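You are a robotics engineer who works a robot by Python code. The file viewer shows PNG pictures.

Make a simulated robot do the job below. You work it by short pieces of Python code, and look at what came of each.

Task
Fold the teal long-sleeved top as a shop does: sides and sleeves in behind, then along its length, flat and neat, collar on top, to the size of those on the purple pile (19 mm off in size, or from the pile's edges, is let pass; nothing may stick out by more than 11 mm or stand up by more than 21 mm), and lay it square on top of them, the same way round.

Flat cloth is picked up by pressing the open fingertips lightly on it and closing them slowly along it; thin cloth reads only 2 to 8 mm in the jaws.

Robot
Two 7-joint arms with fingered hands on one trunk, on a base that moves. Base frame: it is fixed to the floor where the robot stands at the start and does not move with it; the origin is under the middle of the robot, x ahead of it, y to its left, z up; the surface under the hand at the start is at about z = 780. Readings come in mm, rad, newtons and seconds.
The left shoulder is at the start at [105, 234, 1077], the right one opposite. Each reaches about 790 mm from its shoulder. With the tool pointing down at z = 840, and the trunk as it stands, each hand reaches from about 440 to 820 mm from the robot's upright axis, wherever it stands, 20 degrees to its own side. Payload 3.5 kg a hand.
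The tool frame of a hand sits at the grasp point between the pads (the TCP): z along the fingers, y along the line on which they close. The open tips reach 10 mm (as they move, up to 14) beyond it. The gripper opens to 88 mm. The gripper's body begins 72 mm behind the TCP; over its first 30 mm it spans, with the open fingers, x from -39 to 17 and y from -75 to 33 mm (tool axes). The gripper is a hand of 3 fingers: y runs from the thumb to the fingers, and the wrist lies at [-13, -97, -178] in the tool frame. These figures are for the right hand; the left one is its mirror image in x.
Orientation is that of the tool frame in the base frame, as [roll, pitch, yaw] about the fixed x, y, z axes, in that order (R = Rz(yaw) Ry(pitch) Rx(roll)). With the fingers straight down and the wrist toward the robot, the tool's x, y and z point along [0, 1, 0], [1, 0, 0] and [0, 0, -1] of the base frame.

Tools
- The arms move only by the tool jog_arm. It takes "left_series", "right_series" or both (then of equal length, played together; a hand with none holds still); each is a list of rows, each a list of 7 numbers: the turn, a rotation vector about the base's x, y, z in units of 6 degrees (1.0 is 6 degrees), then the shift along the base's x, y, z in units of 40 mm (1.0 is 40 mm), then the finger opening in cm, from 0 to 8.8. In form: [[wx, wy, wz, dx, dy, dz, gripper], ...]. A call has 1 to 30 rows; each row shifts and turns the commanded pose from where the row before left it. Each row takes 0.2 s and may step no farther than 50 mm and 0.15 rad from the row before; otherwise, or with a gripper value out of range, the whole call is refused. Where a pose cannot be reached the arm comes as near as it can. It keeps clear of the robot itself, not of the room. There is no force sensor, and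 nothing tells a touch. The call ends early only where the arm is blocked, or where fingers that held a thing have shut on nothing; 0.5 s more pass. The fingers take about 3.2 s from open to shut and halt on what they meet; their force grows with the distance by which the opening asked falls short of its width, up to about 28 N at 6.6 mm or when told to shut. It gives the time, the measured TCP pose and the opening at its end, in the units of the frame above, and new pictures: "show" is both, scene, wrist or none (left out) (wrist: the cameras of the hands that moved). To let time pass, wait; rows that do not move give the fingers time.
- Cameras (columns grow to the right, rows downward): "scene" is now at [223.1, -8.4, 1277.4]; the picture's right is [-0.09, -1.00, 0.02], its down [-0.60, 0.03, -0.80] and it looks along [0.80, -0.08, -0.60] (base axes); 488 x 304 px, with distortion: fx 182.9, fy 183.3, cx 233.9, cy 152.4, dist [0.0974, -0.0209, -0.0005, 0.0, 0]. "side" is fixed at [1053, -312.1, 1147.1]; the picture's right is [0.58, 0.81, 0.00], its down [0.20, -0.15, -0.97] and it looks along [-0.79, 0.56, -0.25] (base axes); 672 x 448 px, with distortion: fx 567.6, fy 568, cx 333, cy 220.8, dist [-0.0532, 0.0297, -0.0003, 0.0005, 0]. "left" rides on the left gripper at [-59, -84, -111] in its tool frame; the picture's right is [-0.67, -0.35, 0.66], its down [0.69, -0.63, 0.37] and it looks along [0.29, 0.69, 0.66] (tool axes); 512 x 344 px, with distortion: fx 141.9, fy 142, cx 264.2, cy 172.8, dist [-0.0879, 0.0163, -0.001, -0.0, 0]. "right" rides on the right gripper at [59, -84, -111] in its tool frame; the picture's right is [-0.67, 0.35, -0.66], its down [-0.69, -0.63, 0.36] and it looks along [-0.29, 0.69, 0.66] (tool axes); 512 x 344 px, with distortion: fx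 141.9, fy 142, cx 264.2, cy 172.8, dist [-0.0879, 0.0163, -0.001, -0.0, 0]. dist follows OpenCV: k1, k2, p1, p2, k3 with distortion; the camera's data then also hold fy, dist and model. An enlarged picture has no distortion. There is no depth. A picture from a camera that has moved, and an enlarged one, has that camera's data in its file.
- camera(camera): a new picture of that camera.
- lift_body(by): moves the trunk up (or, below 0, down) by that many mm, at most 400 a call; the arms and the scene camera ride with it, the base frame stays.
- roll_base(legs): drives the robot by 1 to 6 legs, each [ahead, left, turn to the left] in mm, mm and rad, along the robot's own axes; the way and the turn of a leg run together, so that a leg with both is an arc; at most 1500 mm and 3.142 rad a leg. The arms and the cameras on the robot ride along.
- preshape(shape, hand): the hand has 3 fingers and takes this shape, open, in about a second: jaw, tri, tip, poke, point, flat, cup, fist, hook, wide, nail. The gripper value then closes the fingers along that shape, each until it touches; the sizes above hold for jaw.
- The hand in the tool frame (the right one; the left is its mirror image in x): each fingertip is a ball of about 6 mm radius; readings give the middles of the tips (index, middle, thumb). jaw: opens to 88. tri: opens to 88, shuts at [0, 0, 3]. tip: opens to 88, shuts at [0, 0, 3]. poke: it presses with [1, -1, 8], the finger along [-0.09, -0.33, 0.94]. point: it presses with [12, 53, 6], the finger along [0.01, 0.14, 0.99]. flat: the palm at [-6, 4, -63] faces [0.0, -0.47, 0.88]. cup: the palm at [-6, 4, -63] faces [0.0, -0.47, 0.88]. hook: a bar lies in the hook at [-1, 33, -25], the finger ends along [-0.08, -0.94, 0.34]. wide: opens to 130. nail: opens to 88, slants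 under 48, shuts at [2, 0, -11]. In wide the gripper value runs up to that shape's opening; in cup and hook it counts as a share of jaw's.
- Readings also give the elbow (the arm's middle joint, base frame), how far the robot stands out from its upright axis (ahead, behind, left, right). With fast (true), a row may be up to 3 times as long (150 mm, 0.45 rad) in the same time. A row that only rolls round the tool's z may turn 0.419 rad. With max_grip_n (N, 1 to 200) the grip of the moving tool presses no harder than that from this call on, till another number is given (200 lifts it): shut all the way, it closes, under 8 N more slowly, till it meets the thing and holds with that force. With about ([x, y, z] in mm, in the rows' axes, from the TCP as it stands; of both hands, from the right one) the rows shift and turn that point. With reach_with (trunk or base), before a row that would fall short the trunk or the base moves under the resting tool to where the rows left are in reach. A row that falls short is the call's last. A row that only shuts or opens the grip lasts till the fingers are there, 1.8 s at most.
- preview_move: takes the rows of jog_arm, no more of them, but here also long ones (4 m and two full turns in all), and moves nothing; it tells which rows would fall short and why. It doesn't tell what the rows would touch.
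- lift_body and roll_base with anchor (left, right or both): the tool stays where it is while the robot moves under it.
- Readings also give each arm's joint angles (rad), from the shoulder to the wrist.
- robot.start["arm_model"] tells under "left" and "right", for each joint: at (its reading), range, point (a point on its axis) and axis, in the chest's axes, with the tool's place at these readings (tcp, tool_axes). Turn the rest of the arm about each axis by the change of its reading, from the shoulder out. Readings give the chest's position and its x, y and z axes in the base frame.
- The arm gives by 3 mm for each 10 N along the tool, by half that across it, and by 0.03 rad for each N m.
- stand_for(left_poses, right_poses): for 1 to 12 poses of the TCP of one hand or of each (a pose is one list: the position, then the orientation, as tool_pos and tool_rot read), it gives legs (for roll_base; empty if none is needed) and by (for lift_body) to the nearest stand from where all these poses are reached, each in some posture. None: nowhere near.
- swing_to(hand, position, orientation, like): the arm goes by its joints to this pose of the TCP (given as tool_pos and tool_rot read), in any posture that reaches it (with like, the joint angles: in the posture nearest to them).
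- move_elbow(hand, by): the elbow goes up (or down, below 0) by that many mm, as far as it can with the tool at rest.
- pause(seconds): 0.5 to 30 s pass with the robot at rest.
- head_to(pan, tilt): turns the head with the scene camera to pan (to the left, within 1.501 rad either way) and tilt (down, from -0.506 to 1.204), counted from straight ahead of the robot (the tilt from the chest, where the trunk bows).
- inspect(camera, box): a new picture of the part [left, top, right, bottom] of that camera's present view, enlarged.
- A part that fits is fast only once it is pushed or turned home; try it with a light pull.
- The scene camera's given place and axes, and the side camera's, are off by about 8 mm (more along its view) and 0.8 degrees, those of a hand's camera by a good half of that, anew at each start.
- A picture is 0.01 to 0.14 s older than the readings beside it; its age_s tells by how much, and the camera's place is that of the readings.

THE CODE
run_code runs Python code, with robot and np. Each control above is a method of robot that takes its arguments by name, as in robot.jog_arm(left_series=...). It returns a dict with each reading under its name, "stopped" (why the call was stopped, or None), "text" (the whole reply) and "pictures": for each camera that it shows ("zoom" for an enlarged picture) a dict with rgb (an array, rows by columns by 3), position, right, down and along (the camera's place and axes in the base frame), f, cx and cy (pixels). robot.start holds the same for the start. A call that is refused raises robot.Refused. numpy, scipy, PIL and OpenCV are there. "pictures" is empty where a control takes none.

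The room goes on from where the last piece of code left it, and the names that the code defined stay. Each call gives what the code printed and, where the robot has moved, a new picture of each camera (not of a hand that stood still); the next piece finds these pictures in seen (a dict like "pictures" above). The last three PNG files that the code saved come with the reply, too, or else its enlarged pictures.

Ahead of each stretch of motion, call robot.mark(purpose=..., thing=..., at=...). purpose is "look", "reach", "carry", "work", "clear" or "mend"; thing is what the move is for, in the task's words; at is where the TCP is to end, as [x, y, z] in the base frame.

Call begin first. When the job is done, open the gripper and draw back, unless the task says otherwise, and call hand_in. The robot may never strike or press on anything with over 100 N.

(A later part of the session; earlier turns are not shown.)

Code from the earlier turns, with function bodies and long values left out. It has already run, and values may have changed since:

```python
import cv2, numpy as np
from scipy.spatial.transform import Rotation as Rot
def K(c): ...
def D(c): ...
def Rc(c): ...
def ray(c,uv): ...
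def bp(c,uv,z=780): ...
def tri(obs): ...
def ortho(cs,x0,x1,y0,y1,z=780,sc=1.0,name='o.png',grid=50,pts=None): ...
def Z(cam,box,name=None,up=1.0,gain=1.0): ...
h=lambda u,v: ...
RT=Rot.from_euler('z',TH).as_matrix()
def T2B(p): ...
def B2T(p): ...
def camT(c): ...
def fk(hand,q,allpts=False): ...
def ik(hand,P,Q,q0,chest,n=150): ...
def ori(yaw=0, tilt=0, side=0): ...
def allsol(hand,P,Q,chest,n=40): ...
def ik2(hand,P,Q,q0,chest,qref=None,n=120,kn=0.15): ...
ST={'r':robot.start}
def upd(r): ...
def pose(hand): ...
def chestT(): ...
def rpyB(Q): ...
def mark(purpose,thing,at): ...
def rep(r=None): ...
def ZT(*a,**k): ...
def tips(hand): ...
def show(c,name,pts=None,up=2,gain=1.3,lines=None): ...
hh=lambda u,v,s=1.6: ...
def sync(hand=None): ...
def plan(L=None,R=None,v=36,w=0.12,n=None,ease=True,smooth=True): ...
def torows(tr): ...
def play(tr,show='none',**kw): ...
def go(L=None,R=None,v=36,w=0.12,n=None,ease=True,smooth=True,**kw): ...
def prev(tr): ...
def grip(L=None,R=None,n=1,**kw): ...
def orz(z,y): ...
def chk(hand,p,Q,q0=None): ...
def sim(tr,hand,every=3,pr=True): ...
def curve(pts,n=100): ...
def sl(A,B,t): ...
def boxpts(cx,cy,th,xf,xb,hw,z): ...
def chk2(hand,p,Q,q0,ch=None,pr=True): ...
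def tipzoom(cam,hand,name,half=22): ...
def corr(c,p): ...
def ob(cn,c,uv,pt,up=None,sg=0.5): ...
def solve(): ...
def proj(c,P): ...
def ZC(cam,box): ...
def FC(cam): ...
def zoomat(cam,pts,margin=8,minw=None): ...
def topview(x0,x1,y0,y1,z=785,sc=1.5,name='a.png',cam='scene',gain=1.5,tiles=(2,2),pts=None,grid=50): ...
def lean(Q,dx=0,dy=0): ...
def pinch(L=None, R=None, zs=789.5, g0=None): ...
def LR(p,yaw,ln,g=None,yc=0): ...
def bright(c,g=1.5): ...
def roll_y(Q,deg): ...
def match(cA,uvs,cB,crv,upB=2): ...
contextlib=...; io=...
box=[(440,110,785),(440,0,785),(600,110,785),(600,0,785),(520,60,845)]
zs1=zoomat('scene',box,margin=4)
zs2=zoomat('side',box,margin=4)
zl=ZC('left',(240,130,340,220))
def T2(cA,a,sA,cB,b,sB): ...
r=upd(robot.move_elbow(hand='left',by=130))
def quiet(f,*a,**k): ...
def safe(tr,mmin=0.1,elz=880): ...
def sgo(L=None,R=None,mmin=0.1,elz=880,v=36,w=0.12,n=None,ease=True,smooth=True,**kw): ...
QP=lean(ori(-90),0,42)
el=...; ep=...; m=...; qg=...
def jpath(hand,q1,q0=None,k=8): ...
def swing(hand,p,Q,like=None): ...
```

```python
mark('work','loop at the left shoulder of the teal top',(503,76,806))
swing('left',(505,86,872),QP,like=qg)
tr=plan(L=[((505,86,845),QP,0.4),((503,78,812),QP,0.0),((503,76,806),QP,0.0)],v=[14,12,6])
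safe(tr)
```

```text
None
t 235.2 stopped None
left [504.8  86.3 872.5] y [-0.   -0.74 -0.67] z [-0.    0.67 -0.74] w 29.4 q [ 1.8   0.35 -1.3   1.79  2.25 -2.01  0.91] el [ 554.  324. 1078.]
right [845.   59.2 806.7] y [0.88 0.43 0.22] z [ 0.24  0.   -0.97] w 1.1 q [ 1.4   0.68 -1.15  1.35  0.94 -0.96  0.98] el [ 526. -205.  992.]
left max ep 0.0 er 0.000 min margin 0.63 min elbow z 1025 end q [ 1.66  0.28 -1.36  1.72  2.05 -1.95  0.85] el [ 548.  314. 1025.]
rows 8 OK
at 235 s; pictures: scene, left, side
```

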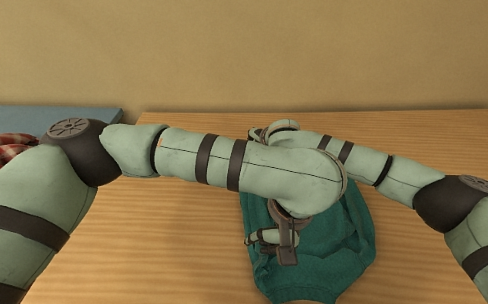

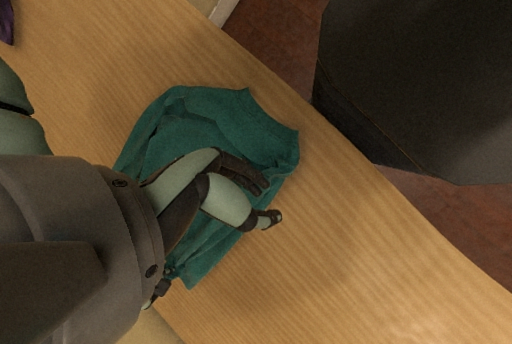

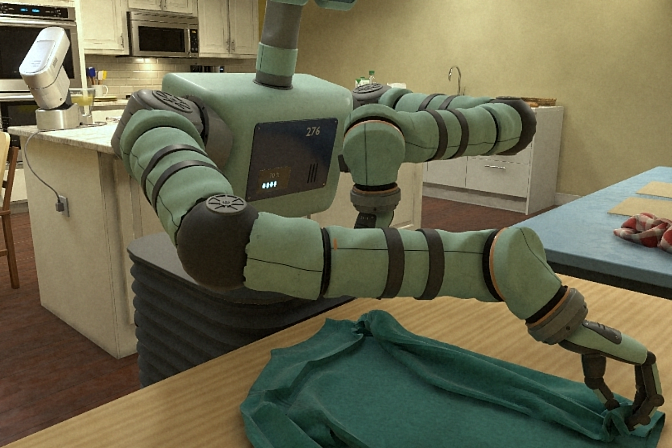

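```python
sgo(L=[((507,88,850),QP,1.2),((505,82,817),QP,1.2),((505,80,809),QP,1.2)],v=[12,12,6])
print(tips('left'))
zs2=zoomat('side',box,margin=4); show(zs2,'b.png',None,up=1.6,gain=1.7)
zl=ZC('left',(200,130,340,250)); show(zl,'c.png',None,up=2,gain=1.9)
```

```text
left max ep 0.0 er 0.000 min margin 0.63 min elbow z 1027 end q [ 1.66  0.29 -1.36  1.73  2.06 -1.95  0.85] el [ 549.  318. 1027.]
rows 8 OK
left at [505.8  79.7 808.3] err [ 0.8 -0.3 -0.7] 0.007 w 11.9 t 237.2
[[501.37  73.5  798.51]
 [515.37  72.8  797.97]
 [505.84  90.64 815.81]]
at 238 s; pictures: scene, left, side, b.png, c.png
```

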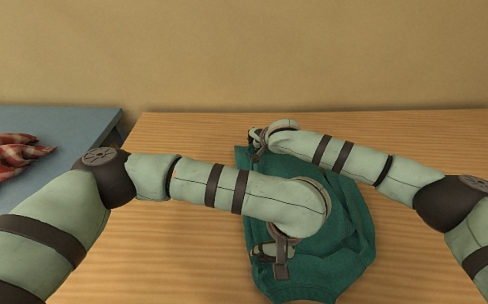

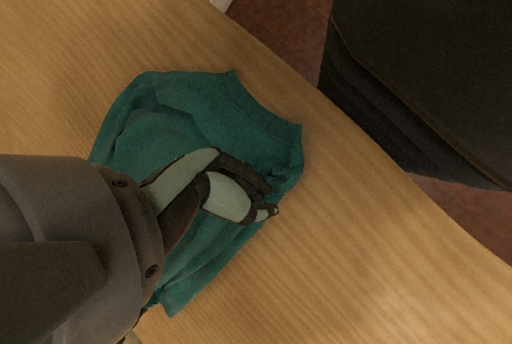

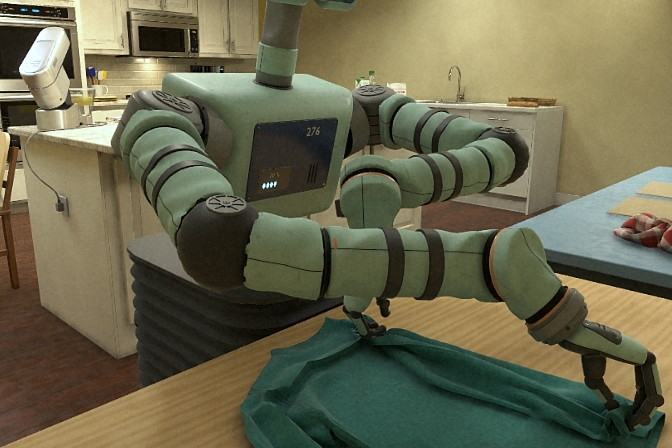

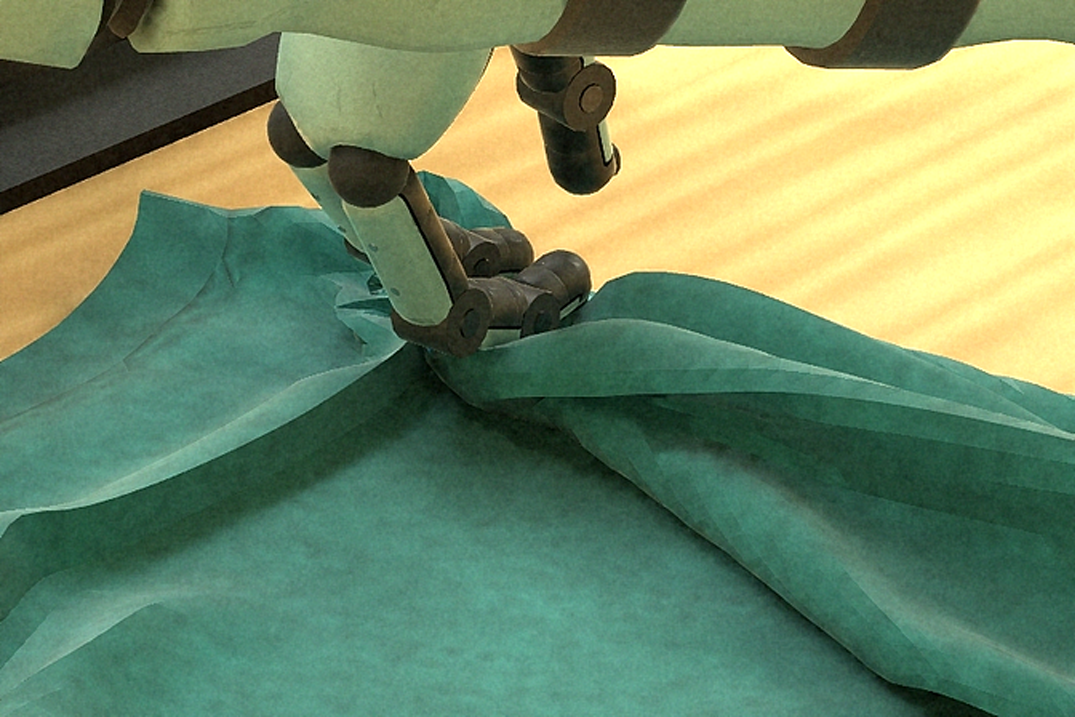

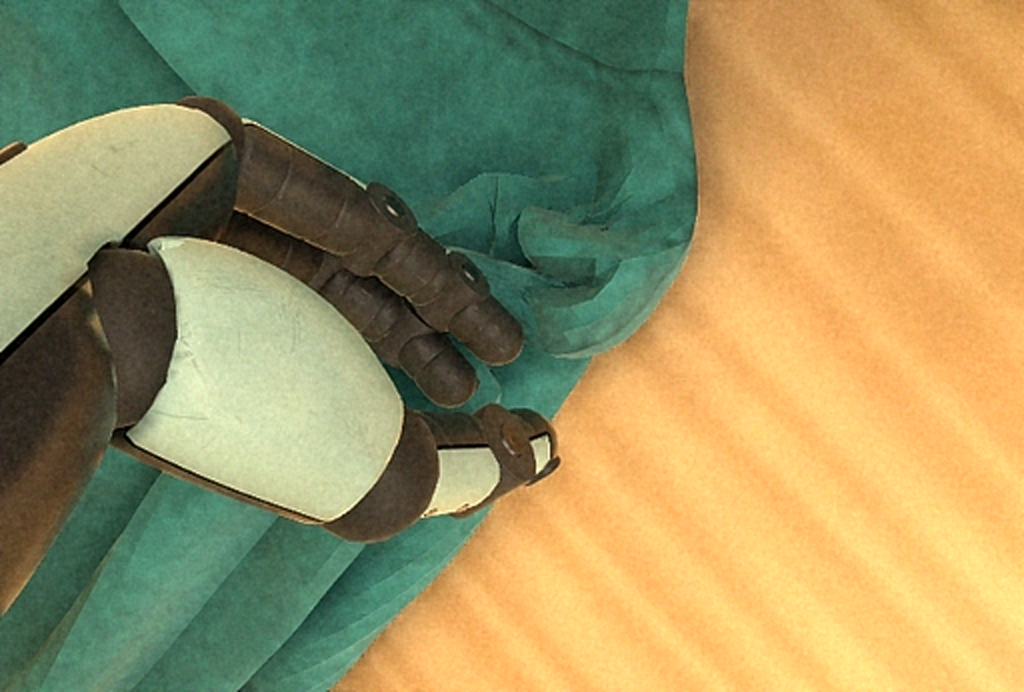

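```python
mark('clear','left sleeve of the teal top',(700,-260,920))
grip(R=2.4)
sgo(L=[((505,80,825),QP,1.2),((520,95,865),lean(ori(-85),0,25),1.5),((580,170,900),lean(ori(-60),0,0),2.5)],
    R=[((843,60,822),None,2.6),((828,40,870),lean(ori(28),10,0),2.6),((720,-220,920),ori(45),2.6)],v=[10,24,42])
zc=zoomat('side',[(440,103,795),(440,-60,790),(900,130,790),(800,-40,850)],margin=10); show(zc,'a.png',None,up=1.6)
topview(400,920,-280,280,z=790,sc=2,name='c.png')
zs2=zoomat('side',box,margin=4); show(zs2,'b.png',None,up=1.6,gain=1.7)
```

```text
grip {'right_series': 25.4} None t 238.8
left max ep 0.0 er 0.000 min margin 0.27 min elbow z 998 end q [ 1.25  0.93 -0.8   2.24  1.64 -1.51  0.88] el [490. 531. 998.]
right max ep 0.0 er 0.000 min margin 0.63 min elbow z 991 end q [ 1.22  1.5  -0.89  1.59  2.23 -1.17 -0.14] el [ 386. -382. 1090.]
rows 15 OK
left at [581.  170.  899.3] err [ 1.  -0.  -0.7] 0.006 w 24.8 t 242.5
right at [ 720.3 -220.7  921.2] err [ 0.3 -0.7  1.2] 0.005 w 25.9 t 242.5
at 242 s; pictures: scene, right, left, side, a.png, c.png, b.png
```

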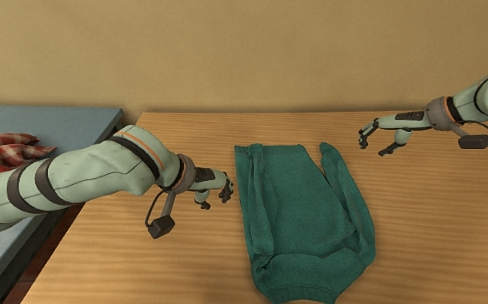

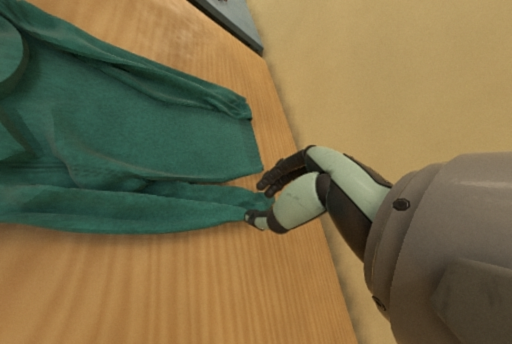

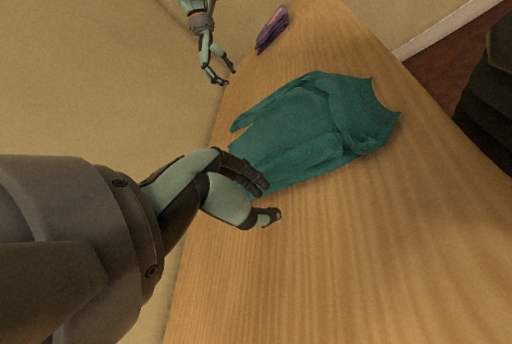

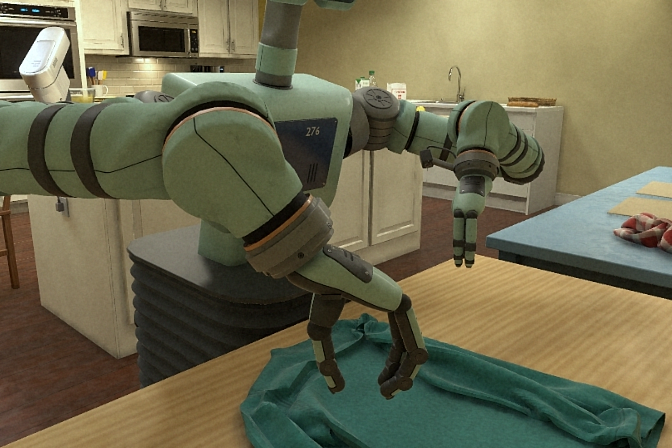

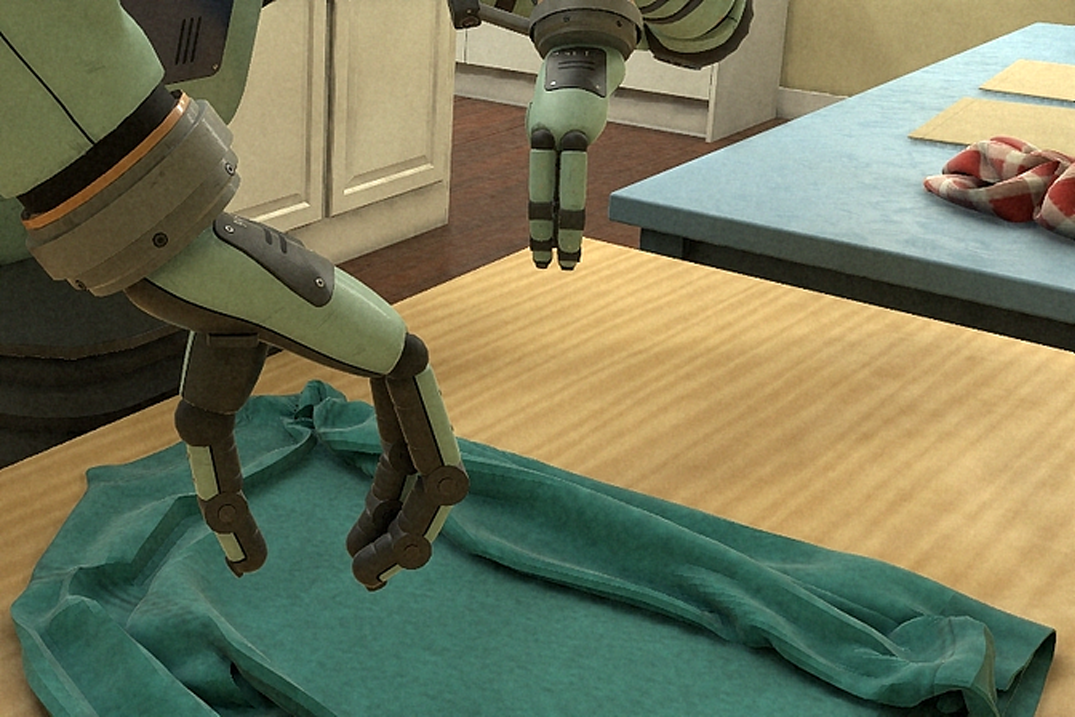

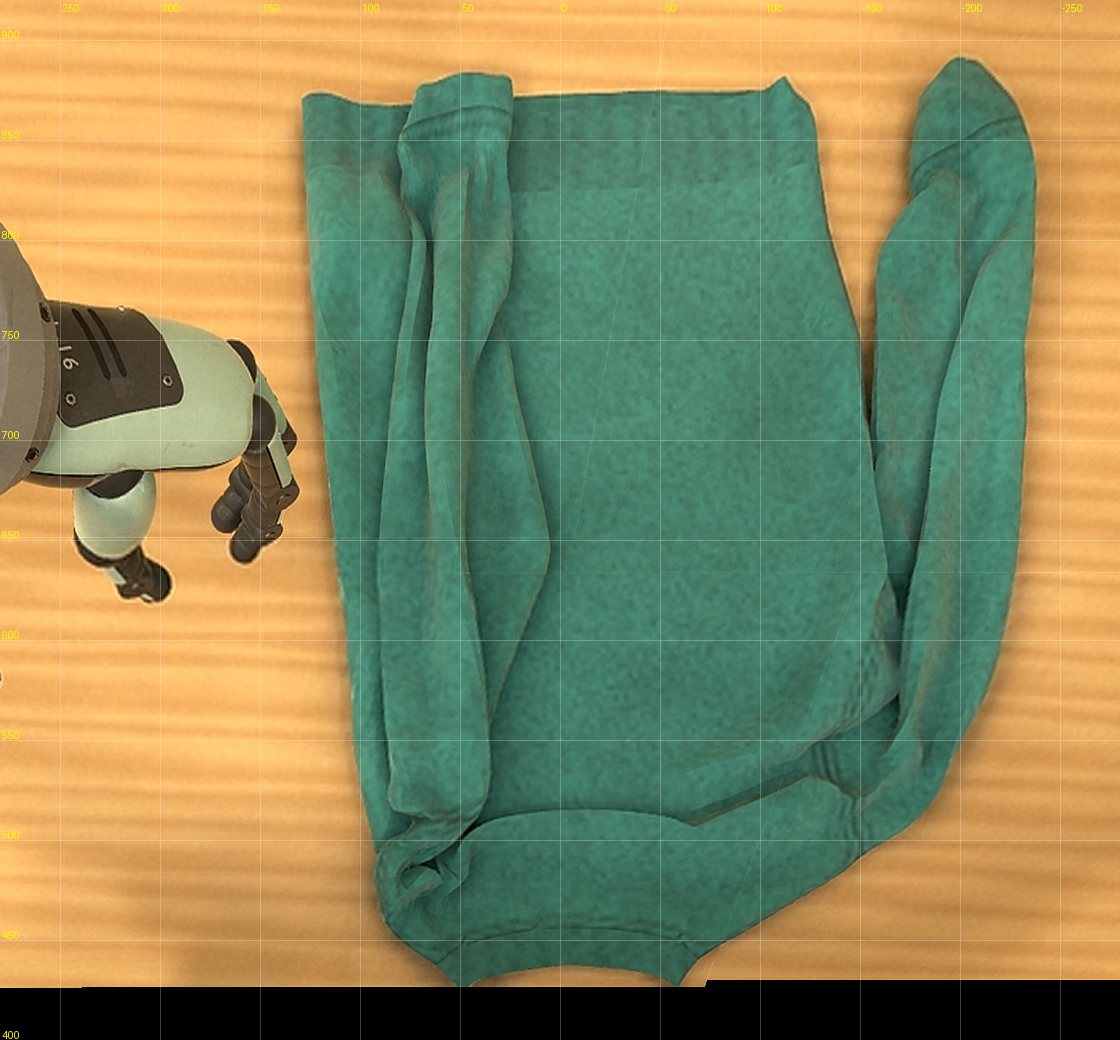

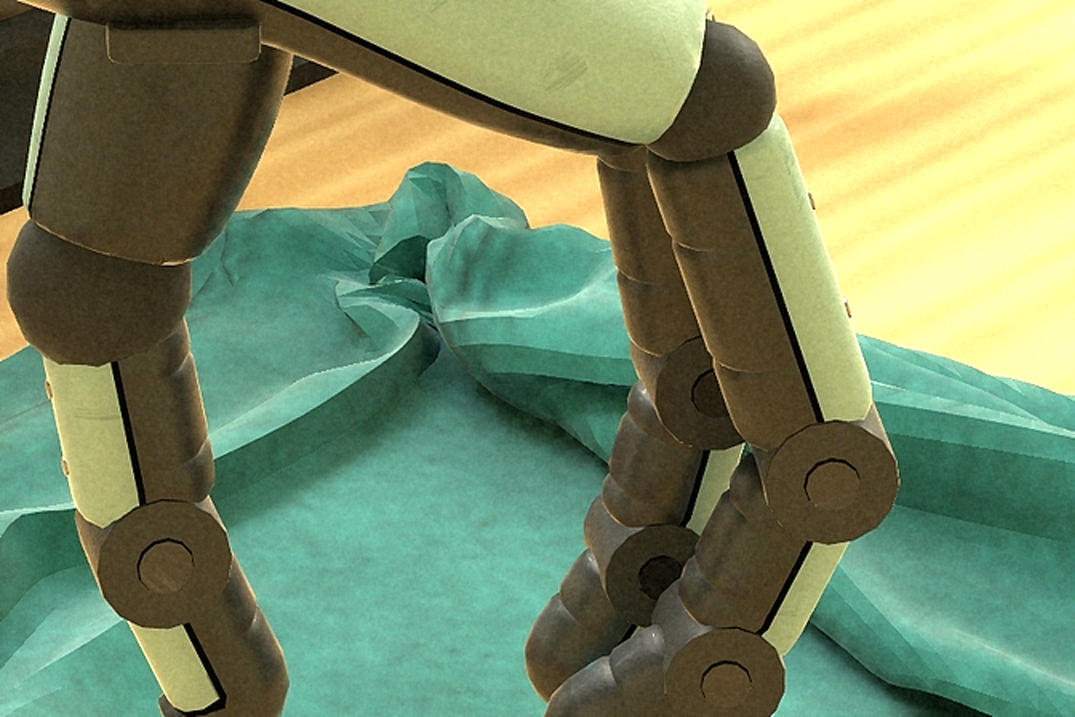

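```python
topview(420,680,-260,20,z=790,sc=4,name='a.png',gain=1.9)
topview(660,920,-260,20,z=790,sc=4,name='b.png',gain=1.9)
zr=ZC('right',(0,80,300,280)); show(zr,'c.png',None,up=2.2,gain=1.9)
```

```text
at 242 s; pictures: a.png, b.png, c.png
```

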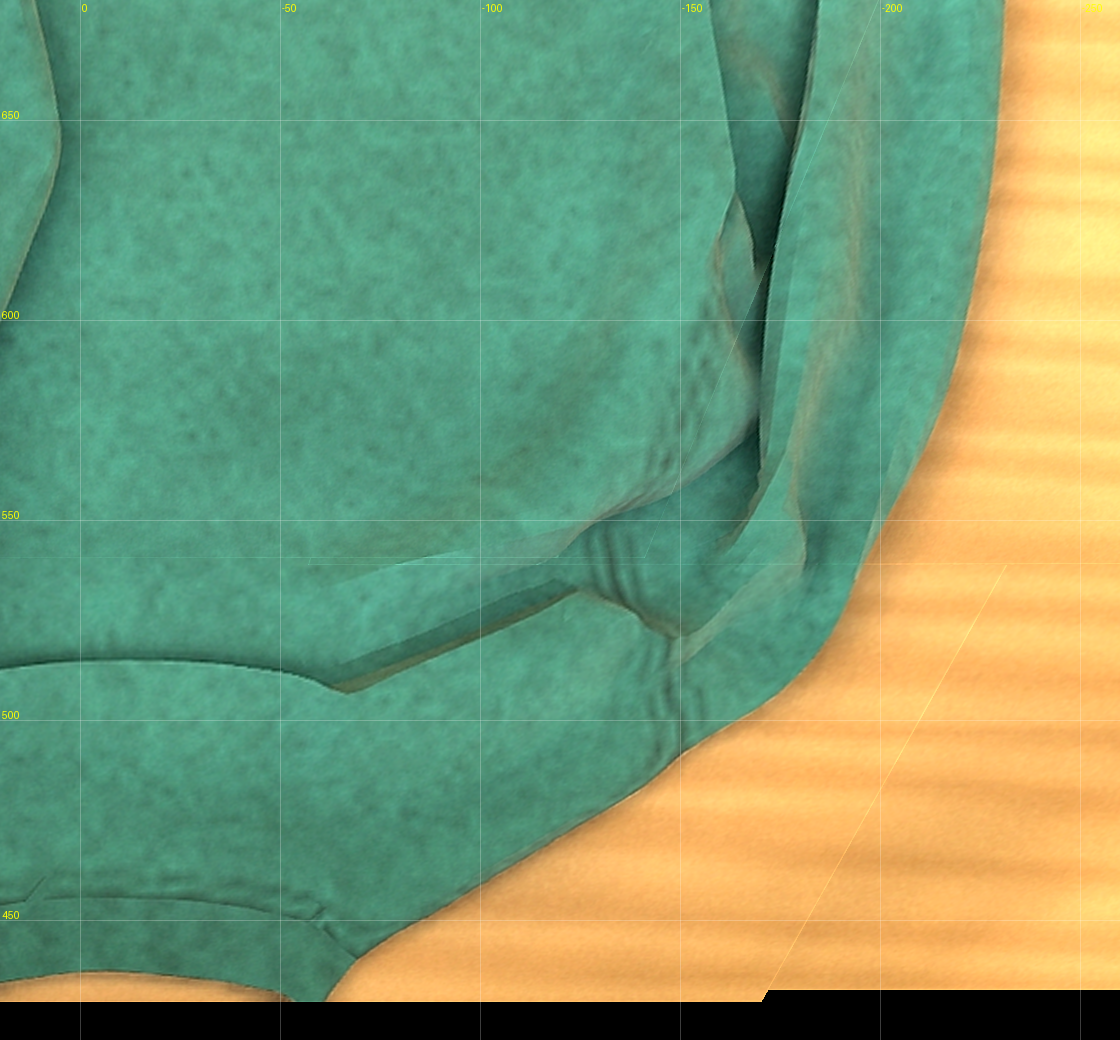

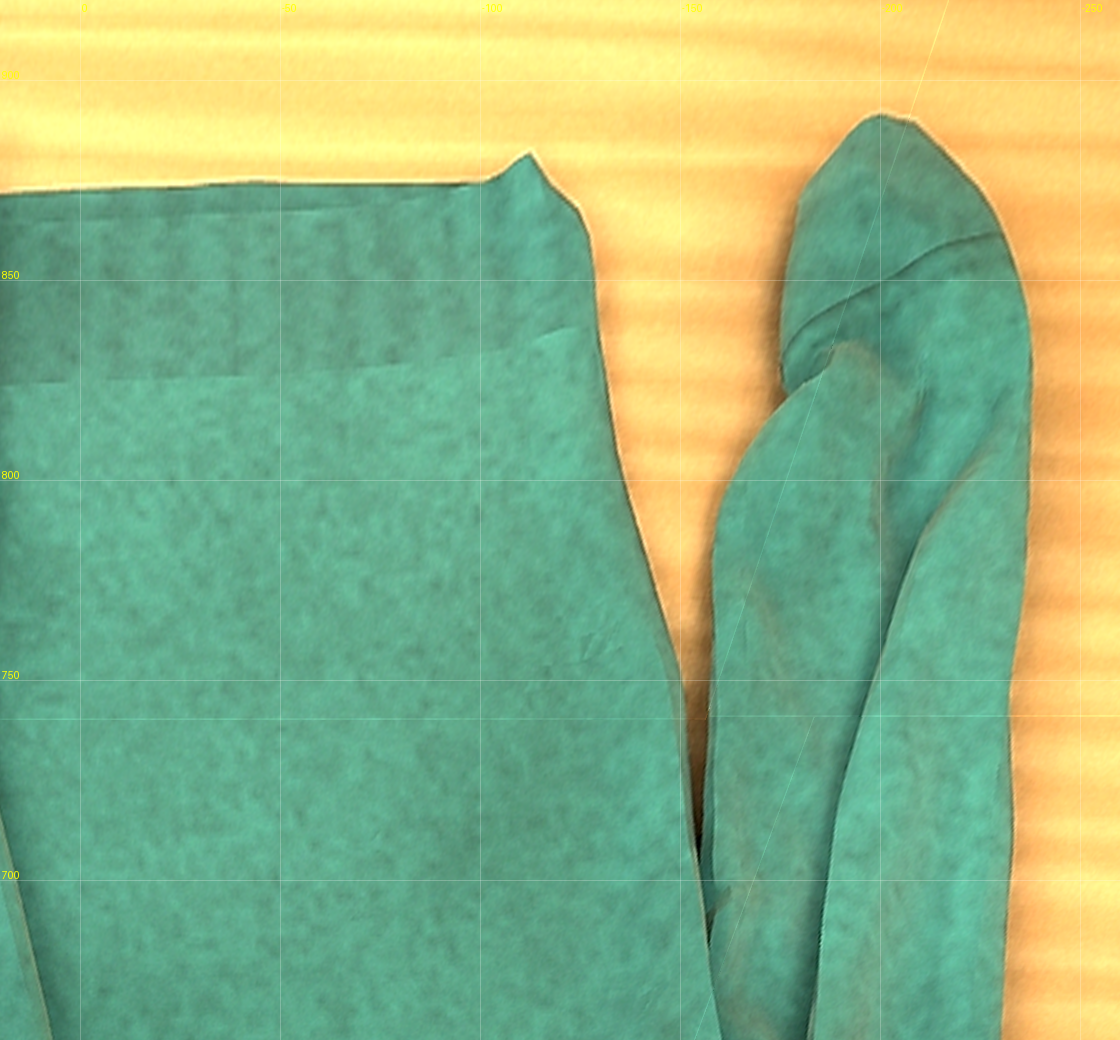

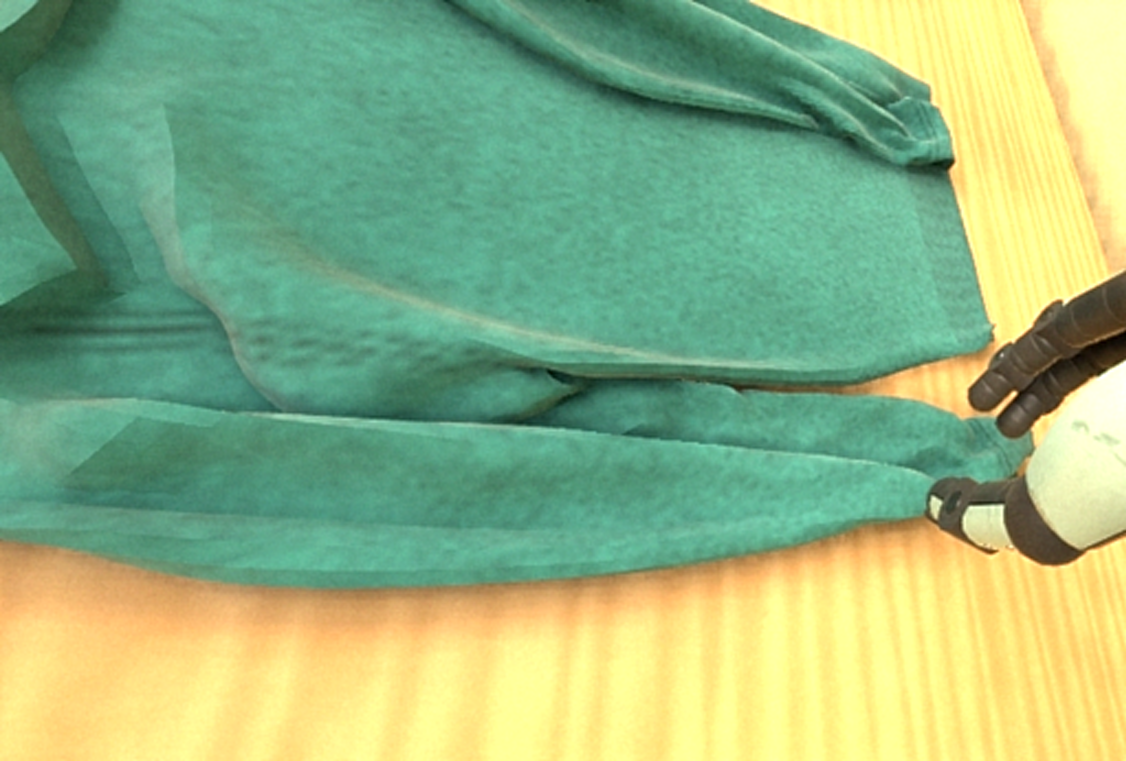

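```python
def baseT():
    b=ST['r']['robot x, y, heading'];return B2T([b[0],b[1],0])[:2],b[2]
print(baseT())
def chkb(hand,p,Q,bxy,q0,dz=0):
    cp,ca=chestT();d=np.r_[np.array(bxy)-baseT()[0],dz]
    q,ep,er,m,el=ik2(hand,p,Q,q0,(cp+d,ca),q0,n=70);print(' ',hand,np.round(p),'ep %.0f er %.2f m %.2f'%(ep,er,m),q.round(2),el.round());return q
qL=np.array([1.25,0.6,-0.95,2.1,1.6,-1.45,0.4]);qR=np.array([1.3,1.1,-0.9,1.4,1.9,-1.2,0.0])
for bxy in ((135,0),(135,-30)):
    print('base',bxy)
    chkb('left',(497,-146,790),ori(-135),bxy,qL)
    chkb('left',(497,-146,790),ori(-120),bxy,qL)
    chkb('left',(492,-105,838),ori(-95),bxy,qL)
    chkb('left',(492,-58,808),lean(ori(-65),10,-20),bxy,qL)
    chkb('left',(492,-58,808),lean(ori(-75),5,-25),bxy,qL)
    chkb('right',(852,-124,790),lean(ori(70),10,0),bxy,qR)
    chkb('right',(852,-124,790),lean(ori(85),18,0),bxy,qR)
    chkb('right',(852,-18,800),lean(ori(85),20,-20),bxy,qR)
    chkb('right',(850,-220,790),lean(ori(85),18,0),bxy,qR)
    chkb('right',(850,-40,805),lean(ori(85),20,20),bxy,qR)
    print(' half fold')
    chkb('left',(465,65,790),ori(-50),bxy,qL)
    chkb('right',(465,-70,790),ori(50),bxy,qR)
    chkb('left',(465,65,790),lean(ori(-30),-15,0),bxy,qL)
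    chkb('right',(465,-70,790),lean(ori(30),-15,0),bxy,qR)
```

```text
(array([148.05, 122.57]), 0.204)
base (135, 0)
  left [ 497 -146  790] ep 0 er 0.00 m 0.59 [ 1.38  0.19 -1.1   1.45  2.07 -1.55 -0.5 ] [510. 193. 946.]
  left [ 497 -146  790] ep 0 er 0.00 m 0.65 [ 1.34  0.25 -1.11  1.59  1.87 -1.41 -0.24] [509. 213. 938.]
  left [ 492 -105  838] ep 0 er 0.00 m 0.55 [ 1.31  0.43 -1.04  1.97  1.61 -1.43  0.42] [512. 269. 946.]
  left [492 -58 808] ep 0 er 0.00 m 0.17 [ 0.86  0.64 -1.06  2.34  0.67 -1.15  0.91] [422. 366. 865.]
  left [492 -58 808] ep 0 er 0.00 m 0.25 [ 0.85  0.7  -1.    2.27  0.91 -0.87  0.52] [418. 383. 874.]
  right [ 852 -124  790] ep 0 er 0.00 m 0.63 [ 1.43  0.55 -0.93  0.67  2.04 -1.13 -0.81] [ 524. -292.  994.]
  right [ 852 -124  790] ep 0 er 0.00 m 0.62 [ 1.43  0.55 -0.92  0.66  2.1  -1.18 -1.12] [ 524. -291.  993.]
  right [852 -18 800] ep 1 er 0.00 m 0.16 [ 1.69  0.1  -0.97  0.19  1.73 -1.21 -0.98] [ 524. -140. 1033.]
  right [ 850 -220  790] ep 0 er 0.00 m 0.55 [ 1.38  0.67 -0.84  0.59  2.21 -1.32 -1.27] [ 514. -330.  995.]
  right [850 -40 805] ep 0 er 0.00 m 0.56 [ 1.37  0.45 -0.81  0.64  2.3  -1.03 -1.3 ] [ 520. -270.  970.]
 half fold
  left [465  65 790] ep 15 er 0.04 m 0.00 [ 0.77  0.84 -0.91  2.51  1.09 -1.7   1.19] [394. 422. 886.]
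  right [465 -70 790] ep 21 er 0.06 m 0.00 [ 0.9   0.96 -1.05  2.51  1.05 -1.56  1.26] [ 412. -437.  926.]
  left [465  65 790] ep 0 er 0.00 m 0.04 [ 0.94  0.8  -0.96  2.47  1.39 -1.93  1.75] [434. 402. 907.]
  right [465 -70 790] ep 0 er 0.00 m 0.03 [ 1.05  0.9  -1.08  2.49  1.36 -1.78  1.75] [ 445. -414.  943.]
base (135, -30)
  left [ 497 -146  790] ep 0 er 0.00 m 0.68 [ 1.34  0.28 -1.08  1.56  2.08 -1.58 -0.48] [510. 192. 939.]
  left [ 497 -146  790] ep 0 er 0.00 m 0.74 [ 1.3   0.33 -1.09  1.69  1.88 -1.44 -0.23] [507. 212. 932.]
  left [ 492 -105  838] ep 0 er 0.00 m 0.47 [ 1.26  0.52 -1.01  2.05  1.64 -1.45  0.4 ] [505. 268. 942.]
  left [492 -58 808] ep 0 er 0.00 m 0.12 [ 0.79  0.74 -1.    2.4   0.71 -1.1   0.83] [403. 366. 869.]
  left [492 -58 808] ep 0 er 0.00 m 0.20 [ 0.79  0.8  -0.95  2.31  0.98 -0.83  0.42] [401. 381. 881.]
  right [ 852 -124  790] ep 0 er 0.00 m 0.61 [ 1.46  0.49 -0.95  0.65  2.   -1.1  -0.77] [ 528. -304.  995.]
  right [ 852 -124  790] ep 0 er 0.00 m 0.60 [ 1.45  0.49 -0.93  0.63  2.06 -1.15 -1.09] [ 527. -303.  994.]
  right [852 -18 800] ep 13 er 0.01 m 0.06 [ 1.73  0.02 -0.96  0.1   1.7  -1.18 -0.99] [ 524. -177. 1024.]
  right [ 850 -220  790] ep 0 er 0.00 m 0.61 [ 1.39  0.65 -0.87  0.65  2.18 -1.27 -1.21] [ 516. -353.  993.]
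  right [850 -40 805] ep 0 er 0.00 m 0.56 [ 1.41  0.38 -0.83  0.59  2.28 -0.99 -1.3 ] [ 523. -278.  973.]
 half fold
  left [465  65 790] ep 29 er 0.08 m 0.00 [ 0.67  0.95 -0.82  2.51  1.11 -1.59  1.08] [367. 424. 899.]
  right [465 -70 790] ep 4 er 0.01 m 0.00 [ 0.98  0.84 -1.11  2.51  1.05 -1.64  1.36] [ 436. -434.  917.]
  left [465  65 790] ep 1 er 0.00 m 0.00 [ 0.85  0.91 -0.88  2.51  1.39 -1.87  1.64] [410. 402. 913.]
  right [465 -70 790] ep 0 er 0.00 m 0.08 [ 1.12  0.79 -1.13  2.43  1.36 -1.84  1.84] [ 466. -412.  937.]
at 242 s; pictures: none, as the robot has not moved
```

```python
mark('reach','right shoulder and hem corner of the teal top',(497,-146,790))
r=upd(robot.roll_base(legs=[[-8,-122,0]])); sync(); print(r['stopped'],baseT()); rep()
topview(400,920,-280,280,z=786,sc=2,name='c.png',gain=1.7)
```

```text
None (array([140.48,   2.94]), 0.204)
t 244.2 stopped None
left [572.3  45.8 899.5] y [ 0.51 -0.86  0.  ] z [ 0.01  0.   -1.  ] w 24.8 q [ 1.24  0.92 -0.78  2.25  1.64 -1.55  0.9 ] el [480. 408. 994.]
right [ 713.  -343.9  920.2] y [0.7  0.71 0.01] z [ 0.    0.01 -1.  ] w 25.9 q [ 1.21  1.52 -0.87  1.61  2.25 -1.17 -0.15] el [ 376. -506. 1092.]
at 244 s; pictures: scene, right, left, side, c.png
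```

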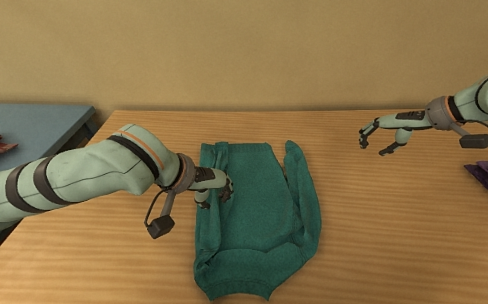

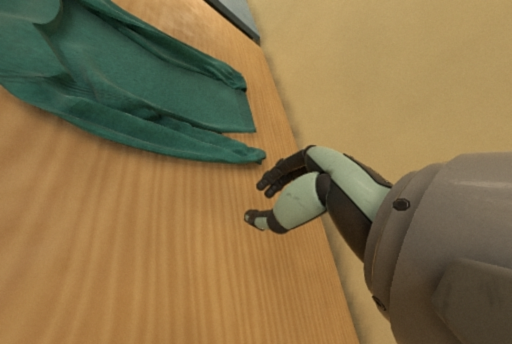

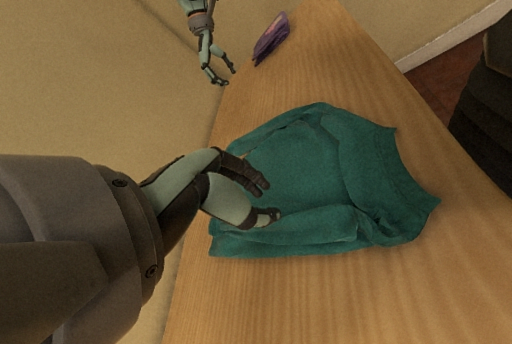

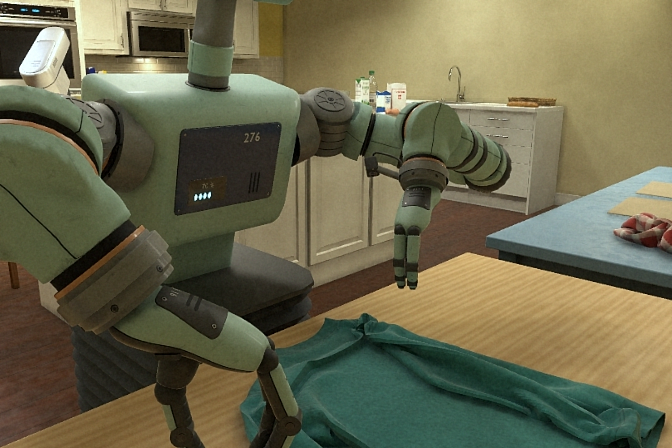

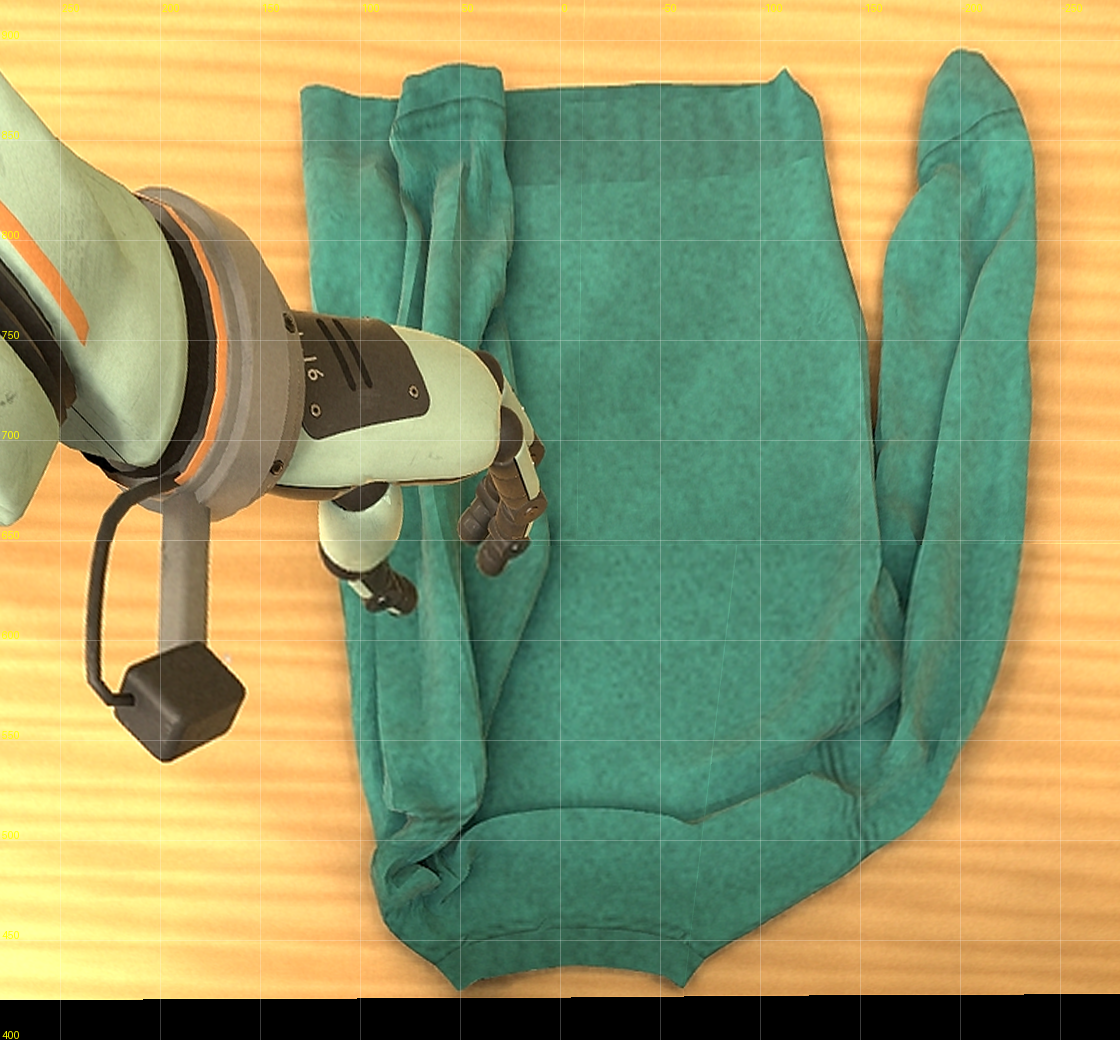

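```python
zr=ZC('right',(190,70,290,190)); show(zr,'a.png',[(852,-131,782),(872,-128,782),(852,-110,785)],up=2,gain=1.9)
zl=ZC('left',(290,80,410,160)); show(zl,'b.png',[(490,-150,782),(507,-139,785)],up=2,gain=1.9)
zs1=zoomat('scene',[(780,-80,785),(780,-250,785),(910,-80,785),(910,-250,785)],margin=2); show(zs1,'c.png',[(852,-131,782),(872,-128,782),(852,-110,785)],up=2,gain=1.9)
```

```text
at 244 s; pictures: a.png, b.png, c.png
```

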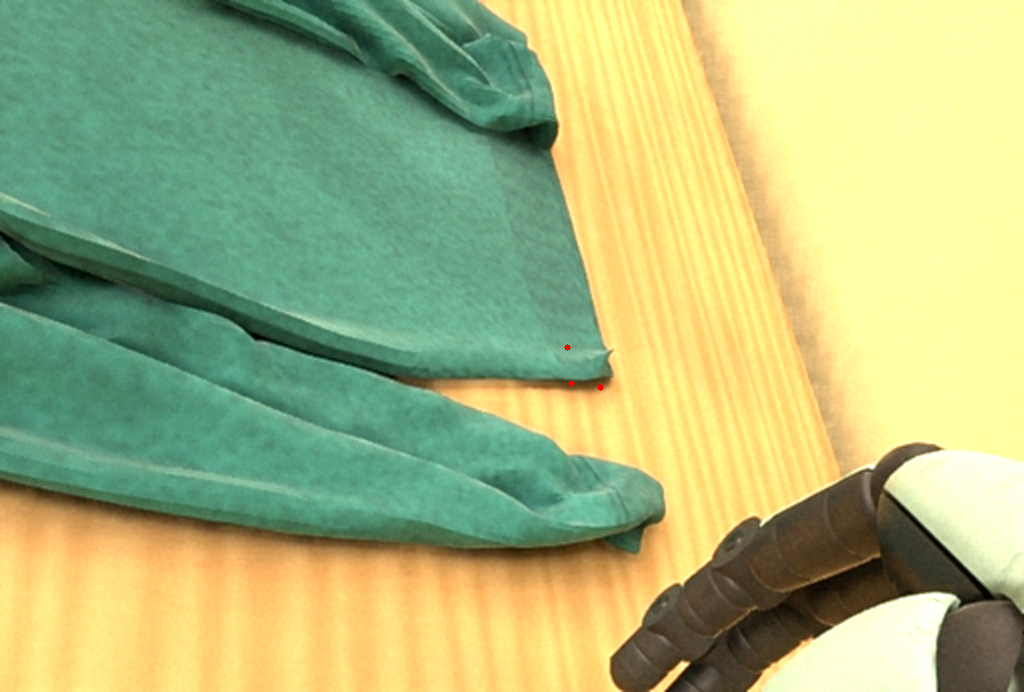

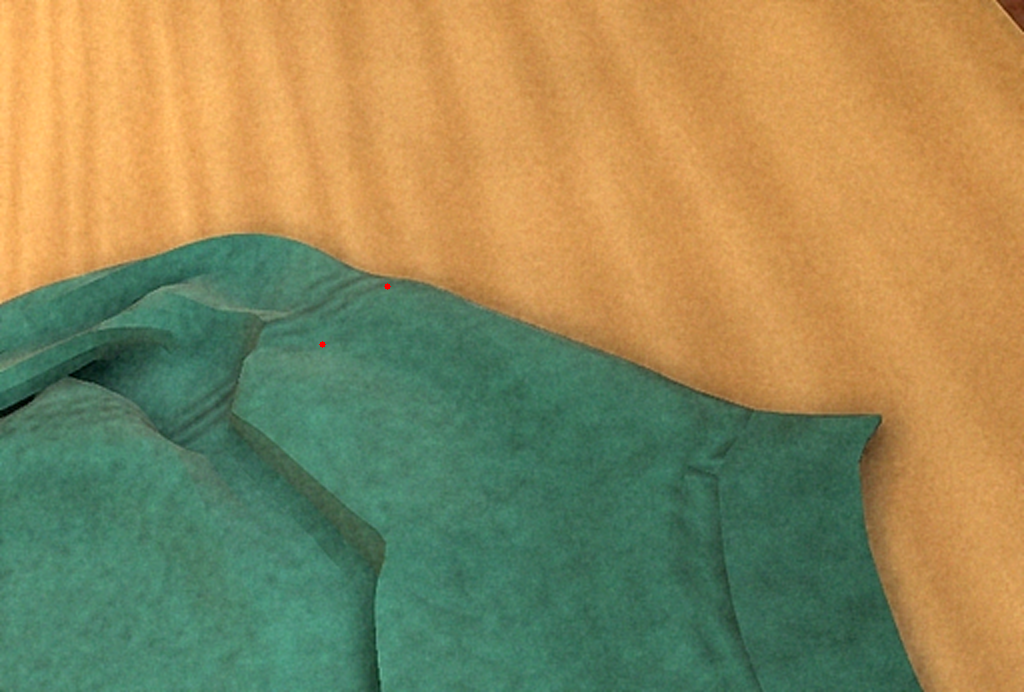

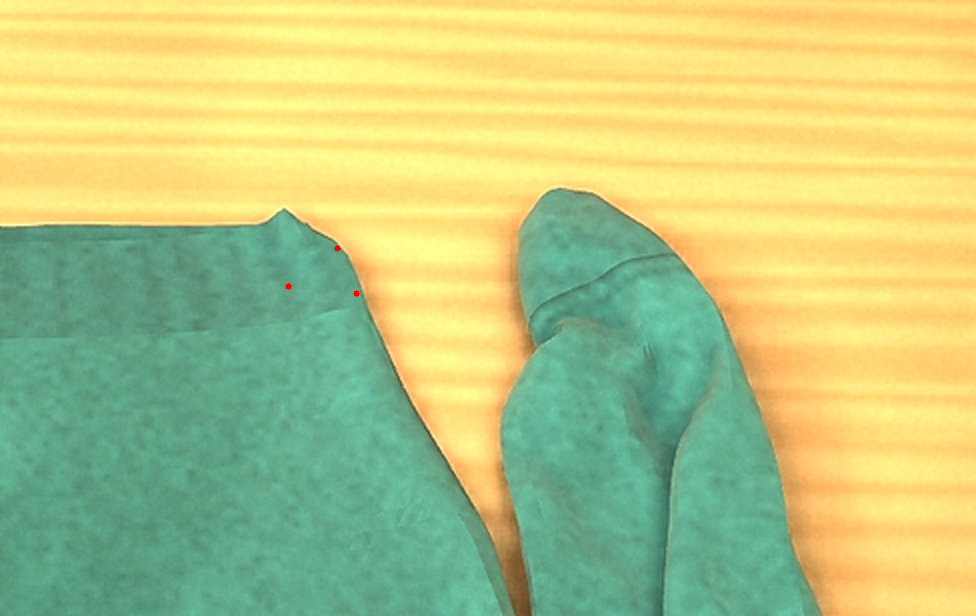

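```python
QA=ori(-135);QB=lean(ori(80),14,0)
sgo(L=[((505,-110,870),ori(-115),2.4),((495,-144,815),QA,2.4),((494.7,-144.3,797),QA,2.4)],
    R=[((825,-165,880),lean(ori(72),10,0),2.2),((850,-125,818),QB,2.2),((852,-124.5,798),QB,2.2)],v=[36,24,10])
print(tips('left'),tips('right'))
zr=ZC('right',(200,140,320,250)); show(zr,'a.png',None,up=2,gain=1.9)
zl=ZC('left',(200,140,320,250)); show(zl,'b.png',None,up=2,gain=1.9)
zs1=zoomat('scene',[(450,-60,785),(450,-230,785),(900,-60,785),(900,-230,785)],margin=2); show(zs1,'c.png',None,up=2,gain=1.7)
```

```text
left max ep 0.0 er 0.000 min margin 0.28 min elbow z 928 end q [ 1.32  0.17 -1.01  1.5   2.04 -1.67 -0.42] el [506. 191. 928.]
right max ep 0.0 er 0.000 min margin 0.64 min elbow z 991 end q [ 1.42  0.57 -0.87  0.72  2.03 -1.21 -0.94] el [ 529. -300.  991.]
rows 15 OK
left at [ 494.5 -143.   796.8] err [-0.2  1.3 -0.2] 0.005 w 24.8 t 247.8
right at [ 853.  -122.4  798.1] err [1.  2.1 0.1] 0.005 w 21.9 t 247.8
[[ 478.41 -152.13  794.37]
 [ 488.47 -162.15  793.65]
 [ 507.63 -129.57  794.93]] [[ 851.81 -104.68  794.73]
 [ 865.38 -107.67  797.71]
 [ 850.15 -139.16  795.6 ]]
at 248 s; pictures: scene, right, left, side, a.png, b.png, c.png
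```

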